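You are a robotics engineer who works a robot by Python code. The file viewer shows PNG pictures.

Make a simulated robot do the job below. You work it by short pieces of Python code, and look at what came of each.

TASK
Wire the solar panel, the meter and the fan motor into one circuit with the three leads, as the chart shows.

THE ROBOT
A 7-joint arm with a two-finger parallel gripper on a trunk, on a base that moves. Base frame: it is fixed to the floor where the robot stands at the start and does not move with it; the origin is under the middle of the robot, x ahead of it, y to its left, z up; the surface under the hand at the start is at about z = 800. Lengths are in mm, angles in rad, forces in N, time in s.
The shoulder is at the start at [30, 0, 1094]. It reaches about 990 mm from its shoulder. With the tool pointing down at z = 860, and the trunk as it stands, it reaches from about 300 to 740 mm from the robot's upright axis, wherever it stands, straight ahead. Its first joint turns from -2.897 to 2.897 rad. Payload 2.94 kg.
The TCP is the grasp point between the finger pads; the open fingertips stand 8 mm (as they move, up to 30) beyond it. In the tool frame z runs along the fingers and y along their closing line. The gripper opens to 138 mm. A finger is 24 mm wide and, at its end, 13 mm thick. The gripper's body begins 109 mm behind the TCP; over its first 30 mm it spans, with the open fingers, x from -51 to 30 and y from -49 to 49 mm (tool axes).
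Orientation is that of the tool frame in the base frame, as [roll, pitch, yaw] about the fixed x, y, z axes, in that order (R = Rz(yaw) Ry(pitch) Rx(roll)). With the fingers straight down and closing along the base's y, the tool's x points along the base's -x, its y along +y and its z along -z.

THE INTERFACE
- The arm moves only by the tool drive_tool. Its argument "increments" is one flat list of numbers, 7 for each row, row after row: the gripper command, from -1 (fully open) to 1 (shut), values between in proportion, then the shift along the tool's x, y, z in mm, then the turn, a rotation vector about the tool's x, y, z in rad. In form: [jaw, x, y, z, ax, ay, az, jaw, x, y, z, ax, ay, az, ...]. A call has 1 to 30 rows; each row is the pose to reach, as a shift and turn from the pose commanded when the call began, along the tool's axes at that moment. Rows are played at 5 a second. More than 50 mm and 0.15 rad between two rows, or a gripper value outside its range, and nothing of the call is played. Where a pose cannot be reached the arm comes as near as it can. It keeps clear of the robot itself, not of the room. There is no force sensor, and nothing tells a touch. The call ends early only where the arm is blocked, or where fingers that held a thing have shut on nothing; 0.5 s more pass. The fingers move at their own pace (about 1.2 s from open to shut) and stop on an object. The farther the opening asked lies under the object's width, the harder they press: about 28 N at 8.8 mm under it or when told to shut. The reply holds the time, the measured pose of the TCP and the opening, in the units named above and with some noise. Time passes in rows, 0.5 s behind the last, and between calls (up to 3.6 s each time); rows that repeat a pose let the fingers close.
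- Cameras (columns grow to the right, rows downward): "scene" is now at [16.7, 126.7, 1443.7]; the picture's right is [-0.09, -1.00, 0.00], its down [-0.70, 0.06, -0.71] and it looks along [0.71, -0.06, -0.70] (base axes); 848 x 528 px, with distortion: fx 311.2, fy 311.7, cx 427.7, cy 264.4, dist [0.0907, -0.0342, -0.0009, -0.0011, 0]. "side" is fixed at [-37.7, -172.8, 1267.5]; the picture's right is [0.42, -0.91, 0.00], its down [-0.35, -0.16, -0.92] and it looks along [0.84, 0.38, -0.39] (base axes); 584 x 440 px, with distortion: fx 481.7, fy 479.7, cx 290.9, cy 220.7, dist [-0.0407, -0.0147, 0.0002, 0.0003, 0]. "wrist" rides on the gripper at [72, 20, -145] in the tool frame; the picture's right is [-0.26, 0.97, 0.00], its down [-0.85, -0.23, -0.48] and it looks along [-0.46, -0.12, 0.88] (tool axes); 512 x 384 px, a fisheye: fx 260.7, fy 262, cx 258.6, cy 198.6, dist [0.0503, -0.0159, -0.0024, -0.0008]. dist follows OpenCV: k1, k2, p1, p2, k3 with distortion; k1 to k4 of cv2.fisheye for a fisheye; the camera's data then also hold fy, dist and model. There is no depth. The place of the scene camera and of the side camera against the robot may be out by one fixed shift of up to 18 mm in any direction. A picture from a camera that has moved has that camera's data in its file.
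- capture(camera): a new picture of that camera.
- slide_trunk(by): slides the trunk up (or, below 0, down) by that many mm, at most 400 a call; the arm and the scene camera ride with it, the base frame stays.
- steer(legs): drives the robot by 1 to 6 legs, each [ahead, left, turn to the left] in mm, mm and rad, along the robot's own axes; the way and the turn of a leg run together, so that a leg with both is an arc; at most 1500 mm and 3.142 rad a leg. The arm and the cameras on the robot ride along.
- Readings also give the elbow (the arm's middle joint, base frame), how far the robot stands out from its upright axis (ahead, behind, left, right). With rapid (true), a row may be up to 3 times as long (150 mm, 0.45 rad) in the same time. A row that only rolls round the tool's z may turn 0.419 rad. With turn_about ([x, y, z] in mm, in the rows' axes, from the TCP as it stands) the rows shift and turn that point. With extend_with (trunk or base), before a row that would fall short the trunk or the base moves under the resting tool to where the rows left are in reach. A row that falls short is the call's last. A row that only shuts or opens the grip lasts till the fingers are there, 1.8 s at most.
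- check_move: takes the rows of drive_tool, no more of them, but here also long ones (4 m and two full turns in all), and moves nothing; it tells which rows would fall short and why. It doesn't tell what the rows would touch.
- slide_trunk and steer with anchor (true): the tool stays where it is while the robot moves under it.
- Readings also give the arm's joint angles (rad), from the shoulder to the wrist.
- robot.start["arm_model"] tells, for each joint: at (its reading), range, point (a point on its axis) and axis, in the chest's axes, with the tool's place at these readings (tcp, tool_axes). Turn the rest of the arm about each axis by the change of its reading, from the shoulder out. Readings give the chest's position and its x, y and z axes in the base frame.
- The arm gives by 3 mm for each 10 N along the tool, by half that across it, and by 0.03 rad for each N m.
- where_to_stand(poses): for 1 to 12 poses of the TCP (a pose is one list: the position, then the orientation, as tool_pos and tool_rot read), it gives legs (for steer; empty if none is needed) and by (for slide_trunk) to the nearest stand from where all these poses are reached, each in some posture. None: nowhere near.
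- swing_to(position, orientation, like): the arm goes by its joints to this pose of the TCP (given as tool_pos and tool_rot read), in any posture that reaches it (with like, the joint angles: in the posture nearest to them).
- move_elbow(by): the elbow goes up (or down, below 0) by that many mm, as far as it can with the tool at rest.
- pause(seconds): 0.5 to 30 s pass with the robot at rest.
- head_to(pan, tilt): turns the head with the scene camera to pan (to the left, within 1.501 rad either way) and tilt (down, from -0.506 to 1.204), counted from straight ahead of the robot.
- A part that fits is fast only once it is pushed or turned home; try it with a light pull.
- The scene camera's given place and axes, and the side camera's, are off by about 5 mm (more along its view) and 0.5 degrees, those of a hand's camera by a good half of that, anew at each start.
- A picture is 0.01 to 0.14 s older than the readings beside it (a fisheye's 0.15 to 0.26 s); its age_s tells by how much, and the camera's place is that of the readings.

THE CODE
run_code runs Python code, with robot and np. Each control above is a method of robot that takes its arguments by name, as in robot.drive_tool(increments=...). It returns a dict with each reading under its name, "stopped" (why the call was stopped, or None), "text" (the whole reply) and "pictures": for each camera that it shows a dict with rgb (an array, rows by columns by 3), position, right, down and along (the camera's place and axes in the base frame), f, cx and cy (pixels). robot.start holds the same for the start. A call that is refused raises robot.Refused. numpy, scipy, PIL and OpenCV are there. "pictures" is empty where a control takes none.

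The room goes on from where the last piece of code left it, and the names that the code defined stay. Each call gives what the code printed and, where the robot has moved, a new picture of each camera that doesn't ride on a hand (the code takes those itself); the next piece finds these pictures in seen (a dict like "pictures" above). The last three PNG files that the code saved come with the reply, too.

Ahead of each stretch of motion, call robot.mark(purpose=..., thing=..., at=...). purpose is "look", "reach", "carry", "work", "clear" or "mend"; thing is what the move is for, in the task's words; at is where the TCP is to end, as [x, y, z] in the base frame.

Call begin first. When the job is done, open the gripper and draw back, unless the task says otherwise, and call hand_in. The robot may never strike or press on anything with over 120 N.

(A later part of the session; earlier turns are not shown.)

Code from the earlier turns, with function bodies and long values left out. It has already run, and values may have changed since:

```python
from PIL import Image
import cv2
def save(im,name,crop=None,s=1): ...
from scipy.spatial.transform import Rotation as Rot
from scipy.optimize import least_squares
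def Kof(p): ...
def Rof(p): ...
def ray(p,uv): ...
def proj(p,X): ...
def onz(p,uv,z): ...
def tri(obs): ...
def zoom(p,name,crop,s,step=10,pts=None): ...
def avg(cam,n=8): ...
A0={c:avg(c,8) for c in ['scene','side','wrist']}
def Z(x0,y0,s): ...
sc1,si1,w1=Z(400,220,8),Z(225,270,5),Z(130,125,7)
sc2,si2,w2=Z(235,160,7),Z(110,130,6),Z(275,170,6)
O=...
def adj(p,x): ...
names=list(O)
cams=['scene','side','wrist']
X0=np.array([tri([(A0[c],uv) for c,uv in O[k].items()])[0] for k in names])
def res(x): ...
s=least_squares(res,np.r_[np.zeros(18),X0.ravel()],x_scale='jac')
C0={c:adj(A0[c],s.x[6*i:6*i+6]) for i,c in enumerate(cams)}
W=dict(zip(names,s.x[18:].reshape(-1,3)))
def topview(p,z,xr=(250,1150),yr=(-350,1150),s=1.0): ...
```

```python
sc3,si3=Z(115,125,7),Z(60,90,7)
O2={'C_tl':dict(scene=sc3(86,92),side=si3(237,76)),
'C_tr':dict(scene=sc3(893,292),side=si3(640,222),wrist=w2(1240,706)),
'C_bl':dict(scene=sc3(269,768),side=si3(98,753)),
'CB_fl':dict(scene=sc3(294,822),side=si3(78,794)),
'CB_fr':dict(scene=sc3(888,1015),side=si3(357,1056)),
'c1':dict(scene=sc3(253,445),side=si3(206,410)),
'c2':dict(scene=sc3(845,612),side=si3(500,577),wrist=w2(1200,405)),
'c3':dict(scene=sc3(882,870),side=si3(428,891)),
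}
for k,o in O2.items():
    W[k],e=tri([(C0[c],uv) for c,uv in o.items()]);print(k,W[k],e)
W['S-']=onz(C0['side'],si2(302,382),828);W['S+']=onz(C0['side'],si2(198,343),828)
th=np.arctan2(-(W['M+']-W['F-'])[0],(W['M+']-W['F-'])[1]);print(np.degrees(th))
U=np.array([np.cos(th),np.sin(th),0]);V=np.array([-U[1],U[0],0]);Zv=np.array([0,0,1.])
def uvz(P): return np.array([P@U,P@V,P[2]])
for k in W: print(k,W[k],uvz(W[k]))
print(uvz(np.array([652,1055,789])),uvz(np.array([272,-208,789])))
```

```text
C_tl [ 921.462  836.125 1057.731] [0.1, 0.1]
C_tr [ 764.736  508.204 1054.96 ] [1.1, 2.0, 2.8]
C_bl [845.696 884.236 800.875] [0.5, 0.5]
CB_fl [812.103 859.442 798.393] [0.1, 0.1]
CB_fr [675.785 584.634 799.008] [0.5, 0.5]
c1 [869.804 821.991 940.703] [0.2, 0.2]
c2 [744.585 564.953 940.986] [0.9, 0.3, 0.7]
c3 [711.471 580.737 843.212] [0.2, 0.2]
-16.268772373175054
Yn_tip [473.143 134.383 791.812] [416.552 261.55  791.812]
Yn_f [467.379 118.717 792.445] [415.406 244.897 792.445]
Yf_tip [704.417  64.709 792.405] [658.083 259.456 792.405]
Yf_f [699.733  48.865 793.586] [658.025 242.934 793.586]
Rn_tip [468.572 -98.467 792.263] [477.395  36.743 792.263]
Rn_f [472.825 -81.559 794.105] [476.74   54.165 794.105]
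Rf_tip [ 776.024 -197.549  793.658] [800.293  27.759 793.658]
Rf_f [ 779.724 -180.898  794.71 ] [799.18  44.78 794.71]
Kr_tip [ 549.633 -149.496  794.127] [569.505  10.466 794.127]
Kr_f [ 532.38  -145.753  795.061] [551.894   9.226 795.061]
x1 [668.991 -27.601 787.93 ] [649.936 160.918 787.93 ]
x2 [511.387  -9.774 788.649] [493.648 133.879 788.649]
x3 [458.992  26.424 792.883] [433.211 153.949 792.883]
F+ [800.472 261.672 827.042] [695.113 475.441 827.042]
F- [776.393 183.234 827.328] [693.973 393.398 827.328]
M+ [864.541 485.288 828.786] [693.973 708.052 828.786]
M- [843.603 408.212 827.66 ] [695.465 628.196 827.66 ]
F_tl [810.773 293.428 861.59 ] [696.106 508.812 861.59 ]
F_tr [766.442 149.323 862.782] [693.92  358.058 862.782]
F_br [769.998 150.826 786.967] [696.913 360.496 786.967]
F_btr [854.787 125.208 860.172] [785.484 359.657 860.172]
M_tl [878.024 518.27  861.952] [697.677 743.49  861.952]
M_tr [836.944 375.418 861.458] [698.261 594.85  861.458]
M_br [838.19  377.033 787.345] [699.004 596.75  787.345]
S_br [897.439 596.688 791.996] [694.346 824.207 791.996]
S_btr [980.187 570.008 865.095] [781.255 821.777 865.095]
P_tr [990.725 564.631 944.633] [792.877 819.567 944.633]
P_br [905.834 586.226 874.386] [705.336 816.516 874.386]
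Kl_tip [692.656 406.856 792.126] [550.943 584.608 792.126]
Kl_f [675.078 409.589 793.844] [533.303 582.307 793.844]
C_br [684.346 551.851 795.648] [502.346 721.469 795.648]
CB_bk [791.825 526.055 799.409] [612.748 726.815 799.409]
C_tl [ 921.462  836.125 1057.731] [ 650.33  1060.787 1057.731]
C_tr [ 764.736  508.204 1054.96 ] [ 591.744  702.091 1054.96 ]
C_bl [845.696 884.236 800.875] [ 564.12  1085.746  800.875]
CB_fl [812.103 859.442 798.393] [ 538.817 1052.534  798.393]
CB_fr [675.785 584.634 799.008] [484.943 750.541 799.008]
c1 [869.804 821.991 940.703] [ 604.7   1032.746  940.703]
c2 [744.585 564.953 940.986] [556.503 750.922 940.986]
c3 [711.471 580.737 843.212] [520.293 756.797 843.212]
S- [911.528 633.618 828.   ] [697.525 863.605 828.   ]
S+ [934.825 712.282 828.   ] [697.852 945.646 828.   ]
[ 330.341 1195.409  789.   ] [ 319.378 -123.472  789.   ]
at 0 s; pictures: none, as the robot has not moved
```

```python
def B(u,v,z): return u*U+v*V+z*Zv
def Rtool(pin,lean):
    # pin: horizontal direction of the plug's pin; tool -x along pin; wrist leans back by lean
    pin=np.array(pin,float);pin/=np.linalg.norm(pin)
    z=-Zv*np.cos(lean)+pin*np.sin(lean);x=-pin*np.cos(lean)-Zv*np.sin(lean)
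    return np.c_[x,np.cross(z,x),z]
def rpy(R): return Rot.from_matrix(R).as_euler('xyz')
def Rrpy(e): return Rot.from_euler('xyz',e).as_matrix()
for k,o in {'fan_tip':dict(scene=sc2(893,205),side=si2(990,280),wrist=w2(452,800)),'fan_hub':dict(scene=sc2(980,270),side=si2(1057,370),wrist=w2(348,762)),'dial_tl':dict(scene=sc2(343,172),side=si2(541,203))}.items():
    X,e=tri([(C0[c],uv) for c,uv in o.items()]);print(k,uvz(X),e)
L=np.radians(10)
poses=[list(B(674,945,853))+list(rpy(Rtool(U,L))),list(B(674,393,853))+list(rpy(Rtool(U,L))),list(B(476,73,819))+list(rpy(Rtool(-V,L))),list(B(415,226,819))+list(rpy(Rtool(V,L)))]
print(robot.where_to_stand(poses=[[float(a) for a in p] for p in poses])['text'])
for i in range(4):
    r=robot.capture(camera='wrist');print(r.keys(),r['pictures']['wrist']['position'],r['pictures']['wrist']['along'])
zoom(A0['scene'],'a.png',(290,0,480,235),4,20)
zoom(A0['side'],'b.png',(90,0,280,140),6)
zoom(A0['wrist'],'c.png',(0,0,512,384),2.5,20)
```

```text
fan_tip [718.328 468.082 951.488] [1.1, 0.4, 1.3]
fan_hub [717.121 433.841 927.79 ] [0.2, 1.7, 1.5]
dial_tl [718.694 712.422 933.786] [0.4, 0.4]
legs: [[300.0, 525.0, 0.0]]
by: 0.0
dict_keys(['stopped', 'text', 'taken', 'pictures']) [ 333.5  174.  1303.3] [ 0.46  -0.124 -0.879]
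dict_keys(['stopped', 'text', 'taken', 'pictures']) [ 333.5  174.  1303.3] [ 0.46  -0.124 -0.879]
dict_keys(['stopped', 'text', 'taken', 'pictures']) [ 333.5  174.  1303.3] [ 0.46  -0.124 -0.879]
dict_keys(['stopped', 'text', 'taken', 'pictures']) [ 333.5  174.  1303.3] [ 0.46  -0.124 -0.879]
at 0 s; pictures: scene, side, a.png, b.png, c.png
```

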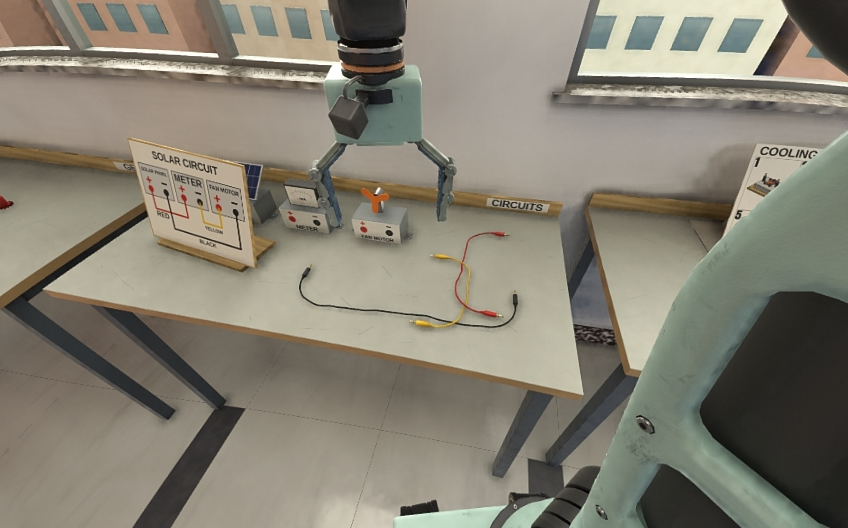

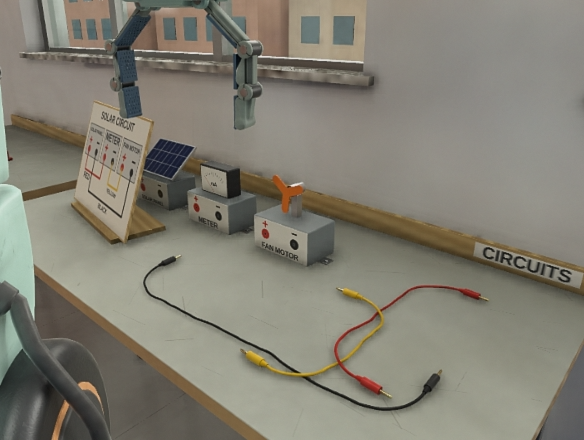

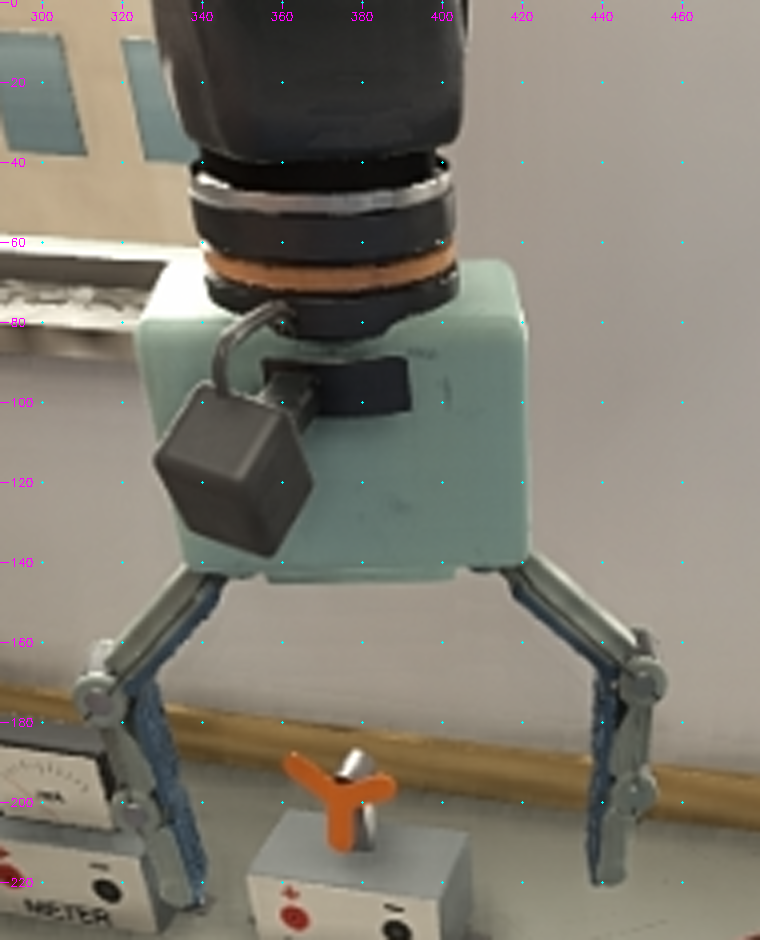

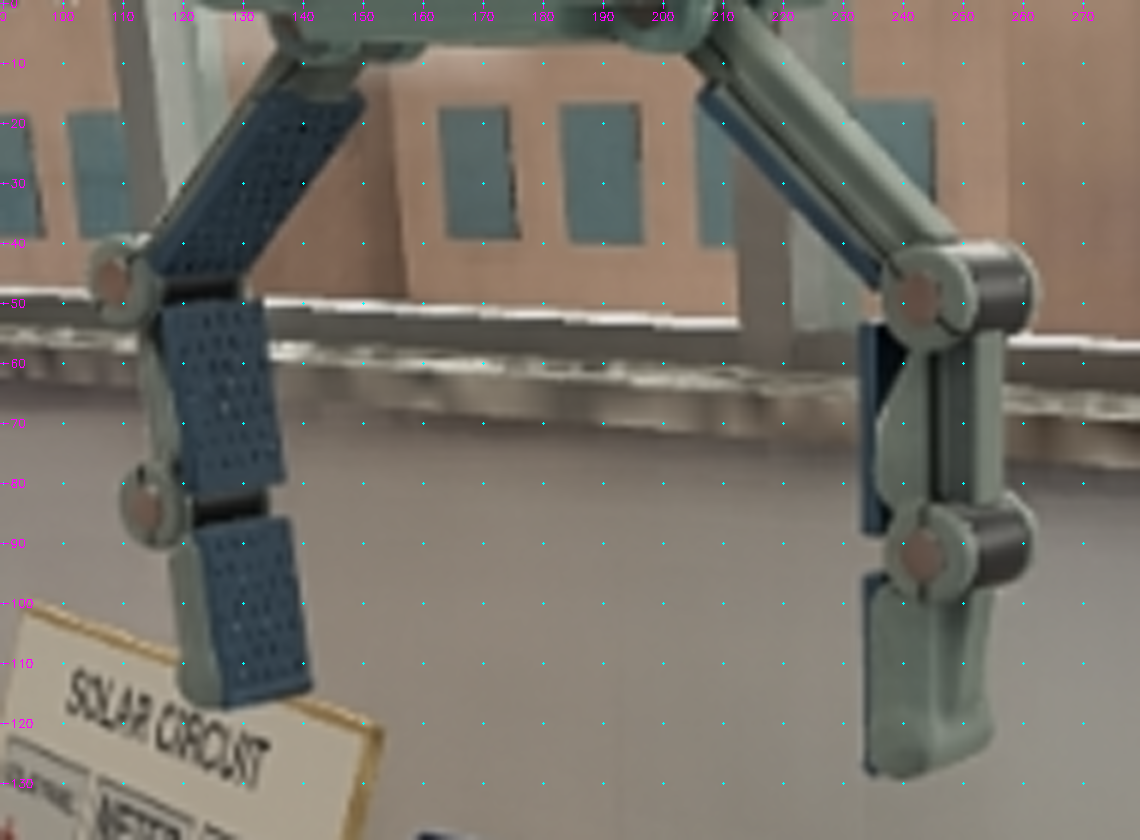

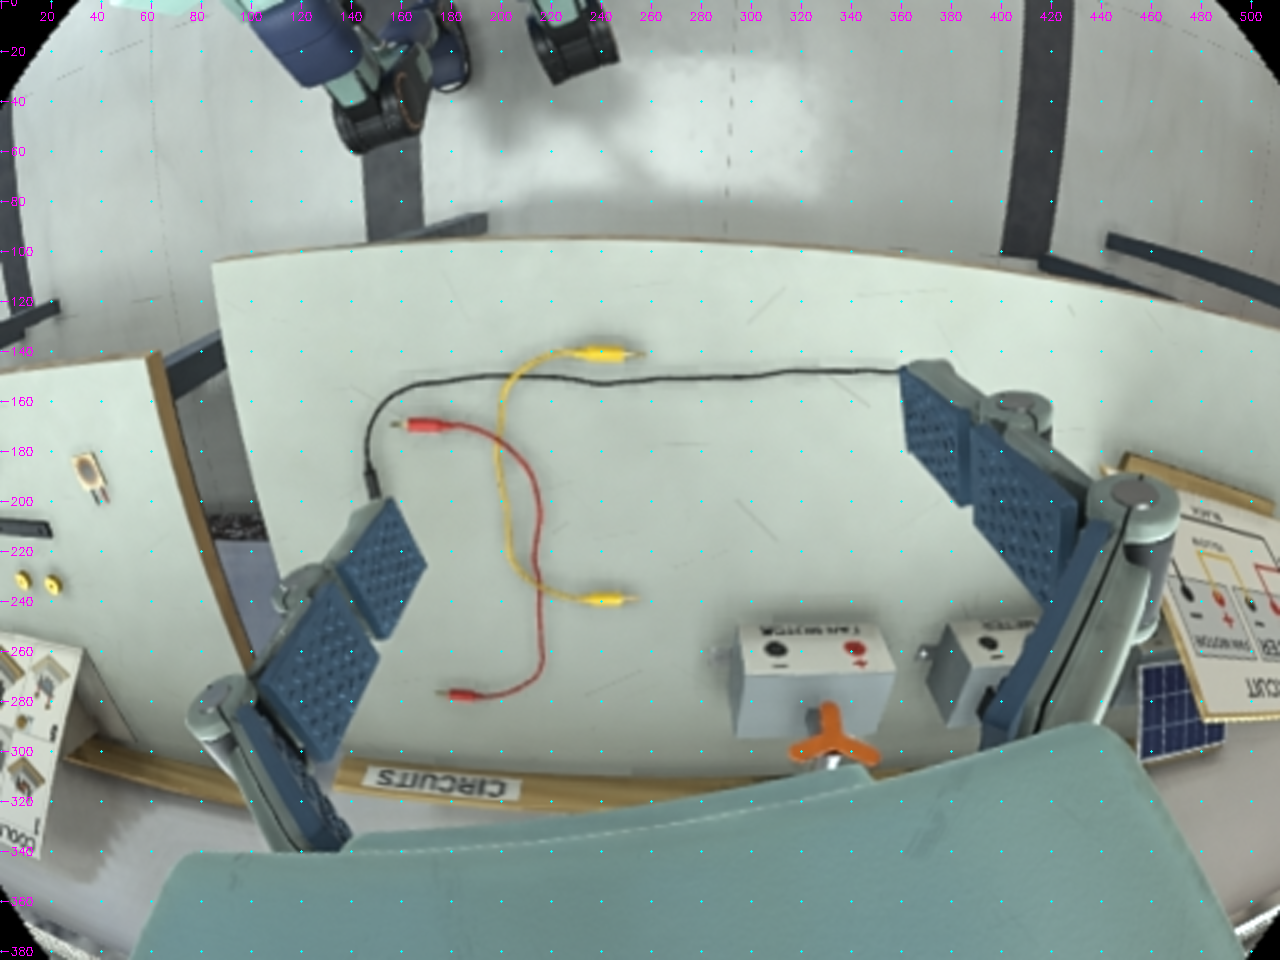

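```python
T0R=Rrpy(robot.start['tool_rot']);T0p=np.array(robot.start['tool_pos'])
def onplane(p,uv,P,n):
    o,d=ray(p,uv);return o+d*((P-o)@n)/(d@n)
w3=Z(0,0,2.5);si4=Z(90,0,6);sc4=Z(290,0,4)
for nm,cam in [('raw',A0),('adj',C0)]:
  print(nm)
  for c,uv,y in [('wrist',w1(184,515),-69),('wrist',w1(288,708),-69),('wrist',w3(901,368),69),('wrist',w2(528,65),69),('wrist',w3(258,680),-69),('wrist',w3(327,763),-69),('wrist',w2(893,195),69),
               ('side',si4(222,708),69),('side',si4(313,690),69),('side',si4(866,775),-69),('side',si4(165,305),69),('side',si4(262,299),69),
               ('scene',sc4(195,908),69),('scene',sc4(592,885),-69)]:
    print(c,(onplane(cam[c],uv,T0p+T0R[:,1]*y,T0R[:,1])-T0p)@T0R,(onplane(cam[c],uv,T0p+T0R[:,0]*12,T0R[:,0])-T0p)@T0R)
print((A0['wrist']['position']-T0p)@T0R, T0R.T@Rof(A0['wrist']))
pts=[T0p+T0R@np.array([x,y,8]) for x in(-12,12) for y in (-69,69)]
zoom(A0['wrist'],'c.png',(100,120,420,280),4,20,proj(A0['wrist'],pts))
zoom(A0['side'],'b.png',(90,0,280,140),6,10,np.r_[proj(A0['side'],pts),proj(C0['side'],pts)])
```

```text
raw
wrist [ 13.607 -69.      4.924] [ 12.    -71.393   8.958]
wrist [-10.445 -69.      6.327] [ 12.    -45.251 -34.1  ]
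wrist [11.889 69.     8.777] [12.    68.909  8.499]
wrist [-12.994  69.     10.469] [ 12.     54.434 -34.417]
wrist [ 16.303 -69.    -69.083] [ 12.    -75.71  -63.409]
wrist [ -7.767 -69.    -68.059] [ 12.    -47.39  -86.584]
wrist [ 14.117  69.    -66.281] [ 12.     70.805 -63.492]
side [24.291 69.    -6.095] [12.    80.631 -3.124]
side [-1.215 69.    -5.234] [12.    57.212 -8.271]
side [ 18.575 -69.     -3.792] [ 12.    -64.996  -2.188]
side [ 26.321  69.    -79.264] [ 12.     82.617 -78.295]
side [  0.957  69.    -78.939] [ 12.     59.101 -79.651]
scene [20.431 69.    -6.488] [12.    71.223 -0.161]
scene [ 62.774 -69.    -39.864] [ 12.    -75.315  -2.003]
adj
wrist [ 14.415 -69.      3.717] [ 12.    -72.641   9.853]
wrist [ -9.7  -69.     5.08] [ 12.    -45.802 -34.378]
wrist [13.21  69.     5.321] [12.    69.995  8.366]
wrist [-11.551  69.      7.276] [ 12.     55.289 -35.221]
wrist [ 16.923 -69.    -70.698] [ 12.    -76.752 -64.139]
wrist [ -7.211 -69.    -69.659] [ 12.    -47.827 -87.821]
wrist [ 15.21   69.    -69.029] [ 12.     71.73  -64.787]
side [13.434 69.    12.826] [12.    70.364 13.17 ]
side [-12.545  69.     13.583] [12.    46.992  7.999]
side [  2.211 -69.     16.158] [ 12.    -74.995  13.799]
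side [ 15.897  69.    -61.947] [ 12.     72.727 -61.694]
side [ -9.93   69.    -61.723] [ 12.     49.224 -63.08 ]
scene [19.303 69.     8.453] [12.    70.945 13.951]
scene [ 51.039 -69.    -17.988] [ 12.    -73.764  11.105]
[  72.751   19.029 -143.52 ] [[-0.262 -0.848 -0.461]
 [ 0.965 -0.231 -0.124]
 [-0.001 -0.477  0.879]]
at 0 s; pictures: c.png, b.png
```

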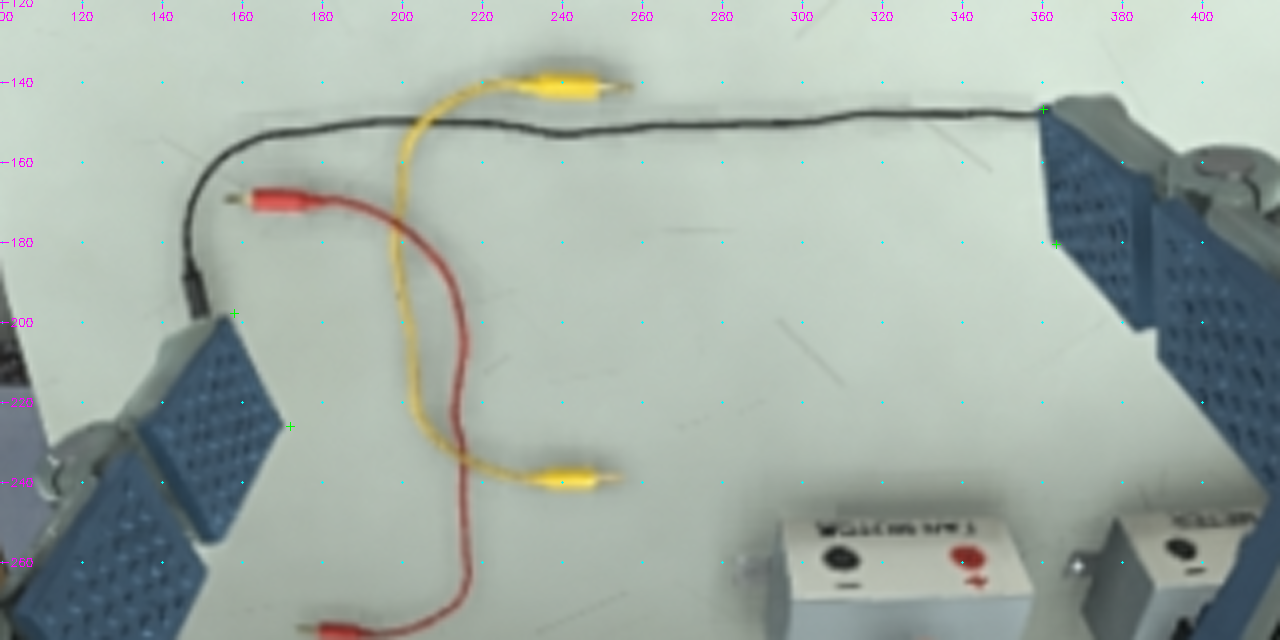

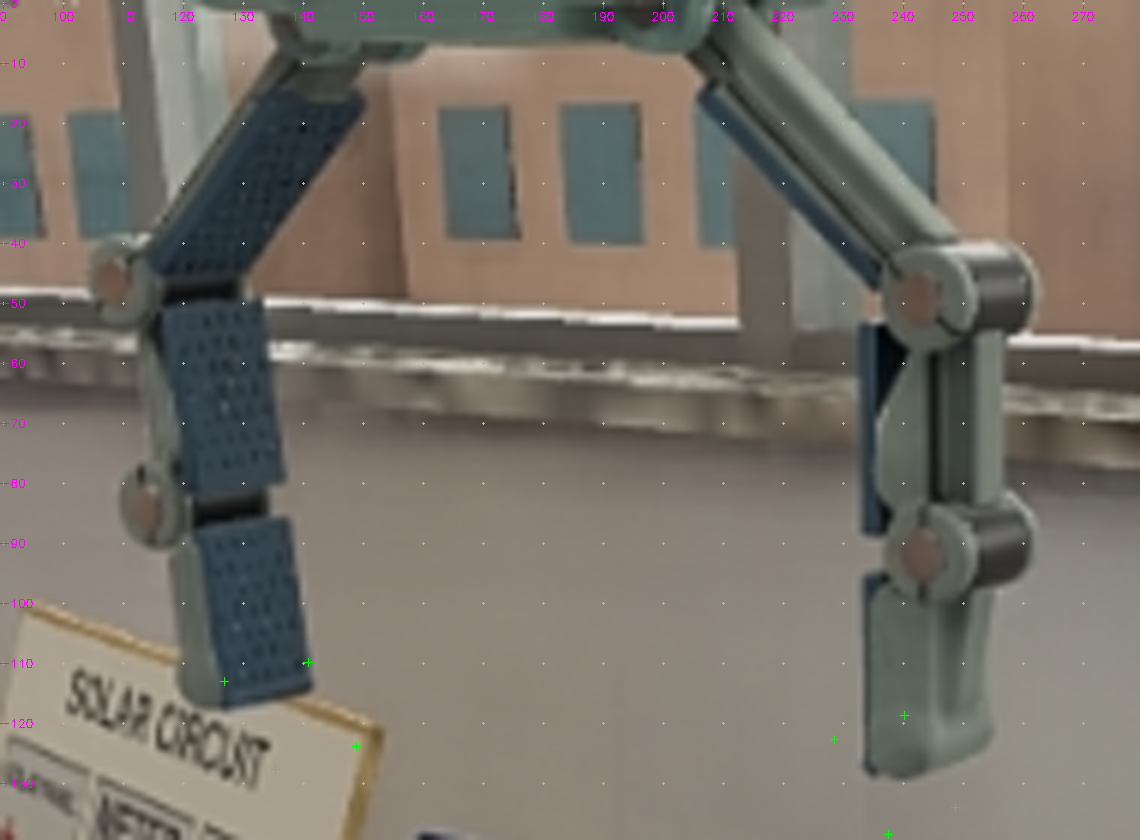

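```python
AM=robot.start['arm_model'];qa=np.array(AM['at']);qr=np.array(AM['range']);APt=np.array(AM['point']);AAx=np.array(AM['axis']);AAx/=np.linalg.norm(AAx,axis=1)[:,None]
def fk(q):
    R=np.eye(3);t=np.zeros(3);pts=[]
    for i in range(7):
        pts.append(R@APt[i]+t)
        Ri=Rot.from_rotvec(AAx[i]*(q[i]-qa[i])).as_matrix();t=t+R@(APt[i]-Ri@APt[i]);R=R@Ri
    return R@np.array(AM['tcp'])+t,R@np.array(AM['tool_axes']).T,np.array(pts)
def ik(p,R,ch,Rc,q0):
    pl=Rc.T@(p-ch);Rl=Rc.T@R
    def f(q):
        a,b,_=fk(q);return np.r_[a-pl,300*Rot.from_matrix(b@Rl.T).as_rotvec(),1.0*(q-q0)]
    s=least_squares(f,np.clip(q0,qr[:,0]+1e-3,qr[:,1]-1e-3),bounds=(qr[:,0],qr[:,1]));return s.x,np.linalg.norm(s.fun[:6])
cp=np.array([W[k] for k in ['C_tl','C_tr','C_bl','C_br','c1','c2','c3']]);cm=cp.mean(0);cn=np.linalg.svd(cp-cm)[2][2];cn*=np.sign(cn@U)
print('chart normal',uvz(cn),(cp-cm)@cn)
def Rchart(cn,tilt,sgn=1):
    e1=np.cross(Zv,cn);e1/=np.linalg.norm(e1);e2=np.cross(cn,e1)
    z=-e2*np.cos(tilt)+e1*np.sin(tilt);y=-cn*sgn
    return np.c_[np.cross(y,z),y,z]
Rb=np.c_[U,V,Zv];ct=(W['C_tl']+W['C_tr'])/2
for u0,v0,dz in [(40,625,0),(40,625,60),(40,650,100),(80,625,60)]:
    ch=B(u0,v0,1094+dz);print(u0,v0,dz)
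    for nm,p,R in [('chart',ct,Rchart(cn,0)),('chart20',ct,Rchart(cn,.35)),('chart20b',ct+B(-140,90,0),Rchart(cn,.35)),('S+',B(674,945,853),Rtool(U,L)),('F-',B(674,393,853),Rtool(U,L)),('Rn',B(476,73,819),Rtool(-V,L)),('Yn',B(415,226,819),Rtool(V,L)),('Yf',B(658,224,819),Rtool(V,L))]:
        q,e=ik(p,R,ch,Rb,qa);print(' ',nm,q,round(e,1),uvz(ch+Rb@fk(q)[2][3]))
```

```text
chart normal [ 0.93  -0.155 -0.333] [-0.684  1.527  0.855  1.787  0.239 -0.859 -2.865]
40 625 0
  chart [-0.329  1.115  0.204  0.298  0.01   2.007 -0.956] 5.0 [ 387.652  740.802 1222.359]
  chart20 [-0.124  0.83   0.257  0.899  0.276  1.561 -1.054] 0.0 [ 354.724  669.166 1312.564]
  chart20b [-0.293  0.498  0.245  1.465  0.387  1.248 -0.968] 0.0 [ 260.118  691.035 1394.472]
  S+ [-0.592  0.996 -0.139  1.089  0.037  0.909  0.505] 0.0 [ 338.647  800.166 1261.138]
  F- [ 0.371  0.879 -0.039  1.315  0.136  0.791 -0.482] 0.0 [ 348.216  515.251 1297.323]
  Rn [ 0.7    1.096 -0.396  1.056  0.303  0.907  0.532] 0.0 [ 317.348  399.252 1230.551]
  Yn [ 1.12   0.865  0.309  1.509 -0.156  0.936 -2.368] 0.0 [ 208.059  363.872 1302.664]
  Yf [ 0.659  1.484  0.079  0.193  0.06   1.527 -2.222] 19.4 [ 357.58   405.732 1091.095]
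40 625 60
  chart [-0.324  1.079  0.136  0.54   0.064  1.814 -0.993] 0.0 [ 384.515  735.574 1294.153]
  chart20 [-0.102  0.863  0.28   1.017  0.255  1.422 -1.099] 0.0 [ 362.476  664.394 1363.033]
  chart20b [-0.246  0.566  0.308  1.549  0.358  1.107 -1.004] 0.0 [ 281.314  688.854 1440.458]
  S+ [-0.591  1.091 -0.136  1.087  0.043  0.817  0.51 ] 0.0 [ 350.722  807.876 1290.164]
  F- [ 0.4    0.979  0.008  1.314  0.094  0.69  -0.464] 0.0 [ 362.93   501.572 1326.472]
  Rn [ 0.715  1.196 -0.371  1.033  0.311  0.827  0.538] 0.0 [ 323.763  388.365 1255.969]
  Yn [ 1.156  0.993  0.365  1.491 -0.267  0.852 -2.306] 0.0 [ 209.779  337.983 1323.917]
  Yf [ 0.659  1.567  0.086  0.193  0.053  1.441 -2.232] 21.6 [ 356.458  406.673 1121.381]
40 650 100
  chart [-0.268  1.034  0.161  0.744  0.033  1.664 -1.036] 0.0 [ 383.619  741.685 1349.004]
  chart20 [-0.047  0.883  0.295  1.103  0.236  1.342 -1.162] 0.0 [ 368.117  673.953 1397.326]
  chart20b [-0.171  0.598  0.346  1.634  0.339  1.019 -1.07 ] 0.0 [ 293.916  700.408 1473.481]
  S+ [-0.557  1.128 -0.13   1.142  0.05   0.722  0.475] 0.0 [ 360.75   825.958 1317.662]
  F- [ 0.451  1.079  0.033  1.24   0.072  0.666 -0.491] 0.0 [ 370.592  505.552 1333.887]
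  Rn [ 0.782  1.337 -0.336  0.842  0.279  0.86   0.559] 0.0 [ 315.955  389.994 1245.884]
  Yn [ 1.162  1.116  0.358  1.367 -0.296  0.858 -2.333] 0.0 [ 215.003  345.063 1323.524]
  Yf [ 0.69   1.62   0.131  0.192  0.004  1.359 -2.26 ] 36.4 [ 348.948  425.667 1142.511]
80 625 60
  chart [-0.299  0.882  0.185  0.922  0.048  1.628 -0.971] 0.0 [ 394.118  719.236 1356.942]
  chart20 [-0.088  0.736  0.283  1.251  0.286  1.317 -1.125] 0.0 [ 374.15   657.796 1398.822]
  chart20b [-0.28   0.473  0.288  1.695  0.411  1.046 -1.024] 0.0 [ 293.082  687.829 1459.487]
  S+ [-0.64   0.996 -0.145  1.289  0.042  0.715  0.54 ] 0.0 [ 369.985  812.592 1321.349]
  F- [ 0.446  0.894  0.036  1.494  0.078  0.596 -0.487] 0.0 [ 383.131  495.76  1352.709]
  Rn [ 0.737  1.129 -0.378  1.186  0.342  0.744  0.449] 0.0 [ 352.555  387.654 1278.993]
  Yn [ 1.241  0.952  0.383  1.596 -0.299  0.804 -2.331] 0.0 [ 223.089  334.358 1337.104]
  Yf [ 0.702  1.493  0.098  0.352  0.037  1.409 -2.268] 0.1 [ 388.148  393.94  1148.189]
at 0 s; pictures: none, as the robot has not moved
```

```python
LOG=[]
def log(r):
    global last
    last=r;LOG.append({k:v for k,v in r.items() if k not in('pictures',)});return r
log(robot.start)
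tgt=B(40,615,0);hth=th
al=Rot.from_euler('z',-hth/2).apply(tgt)/np.sinc(hth/2/np.pi)
print(tgt,al)
robot.mark(purpose='reach',thing='chart',at=[float(a) for a in B(40+406,615+155,1160)])
r=log(robot.steer(legs=[[float(al[0]),float(al[1]),float(hth)]]));print(r['text']);print(r['pictures'].keys())
A1={c:avg(c,6) for c in ['scene','side','wrist']};R1=LOG[-1]
Rm=Rrpy(r['tool_rot']);print((A1['wrist']['position']-r['tool_pos'])@Rm, Rm.T@Rof(A1['wrist']))
zoom(A1['wrist'],'c.png',(0,0,512,384),2.5,20)
```

```text
[210.687 579.169   0.   ] [127.044 605.184   0.   ]
t: 5.8
tool_pos: [644.7, 618.9, 1159.0]
tool_rot: [3.141, 0.0, 2.855]
opening: 138.1
joint angles: [-0.548, 0.061, -0.166, 1.665, 0.01, 1.417, 0.38]
elbow: [296.0, 588.2, 1449.1]
trunk travel left (down, up): [-314.0, 139.0]
robot x, y, heading: [209.2, 587.6, -0.289]
stands out: [457.0, 283.0, 283.0, 283.0]
chest position: [212.3, 586.0, 1094.7]
chest axes: [[0.9586, -0.2849, -0.0001], [0.2849, 0.9586, 0.0002], [0.0, -0.0002, 1.0]]
head pan, tilt: [-0.086, 0.777]
dict_keys([])
[  70.982   20.555 -144.788] [[-0.264 -0.849 -0.458]
 [ 0.964 -0.232 -0.127]
 [ 0.001 -0.476  0.88 ]]
at 6 s; pictures: scene, side, c.png
```

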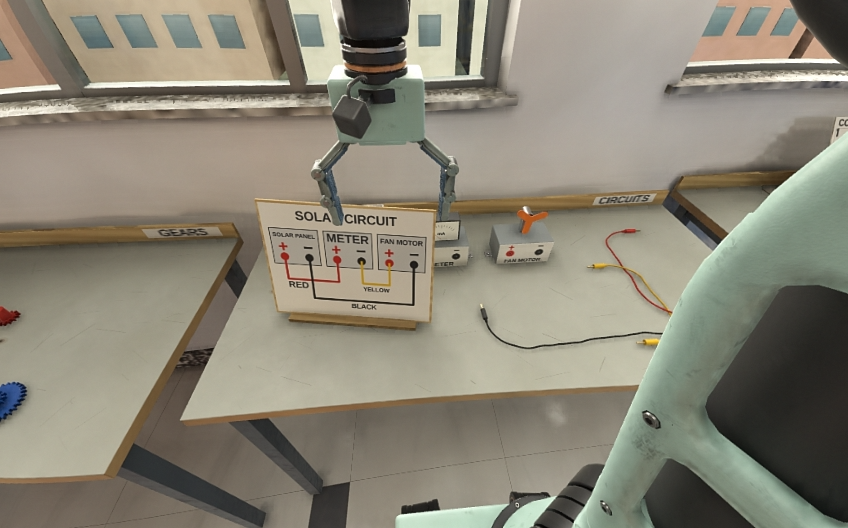

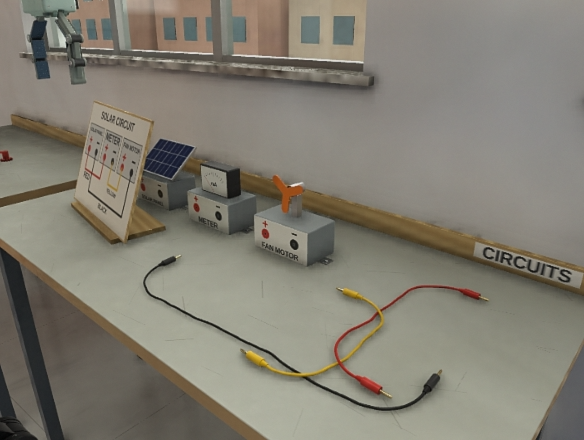

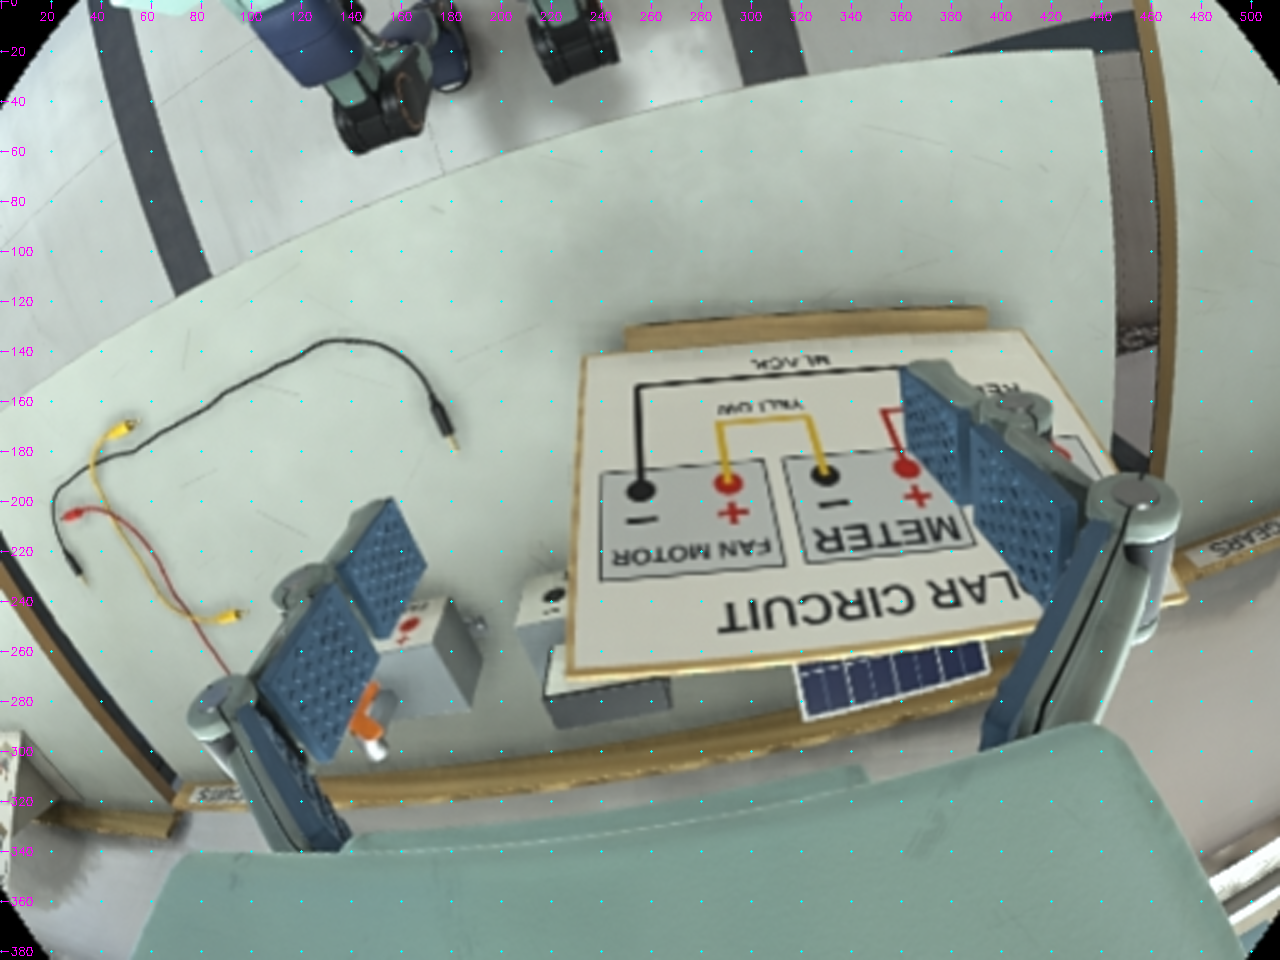

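```python
pts=np.array(list(W.values()))
zoom(A1['scene'],'a.png',(245,190,445,340),7)
zoom(A1['scene'],'b.png',(430,200,680,360),6)
a=zoom(A1['wrist'],None,(15,115,265,300),5,20);b=zoom(A1['wrist'],None,(380,115,490,300),5,20)
Image.fromarray(np.hstack([a,b])).save('c.png')
print({k:v for k,v in A1['scene'].items() if k!='rgb'})
```

```text
{'position': array([ 263.5,  703. , 1443.7]), 'right': array([-0.365, -0.931, -0.   ]), 'down': array([-0.653,  0.257, -0.713]), 'along': array([ 0.663, -0.26 , -0.701]), 'f': 311.2, 'cx': 427.7, 'cy': 264.4, 'fy': 311.7, 'dist': array([ 0.091, -0.034, -0.001, -0.001,  0.   ]), 'model': 'radial', 'age_s': 0.039}
at 6 s; pictures: a.png, b.png, c.png
```

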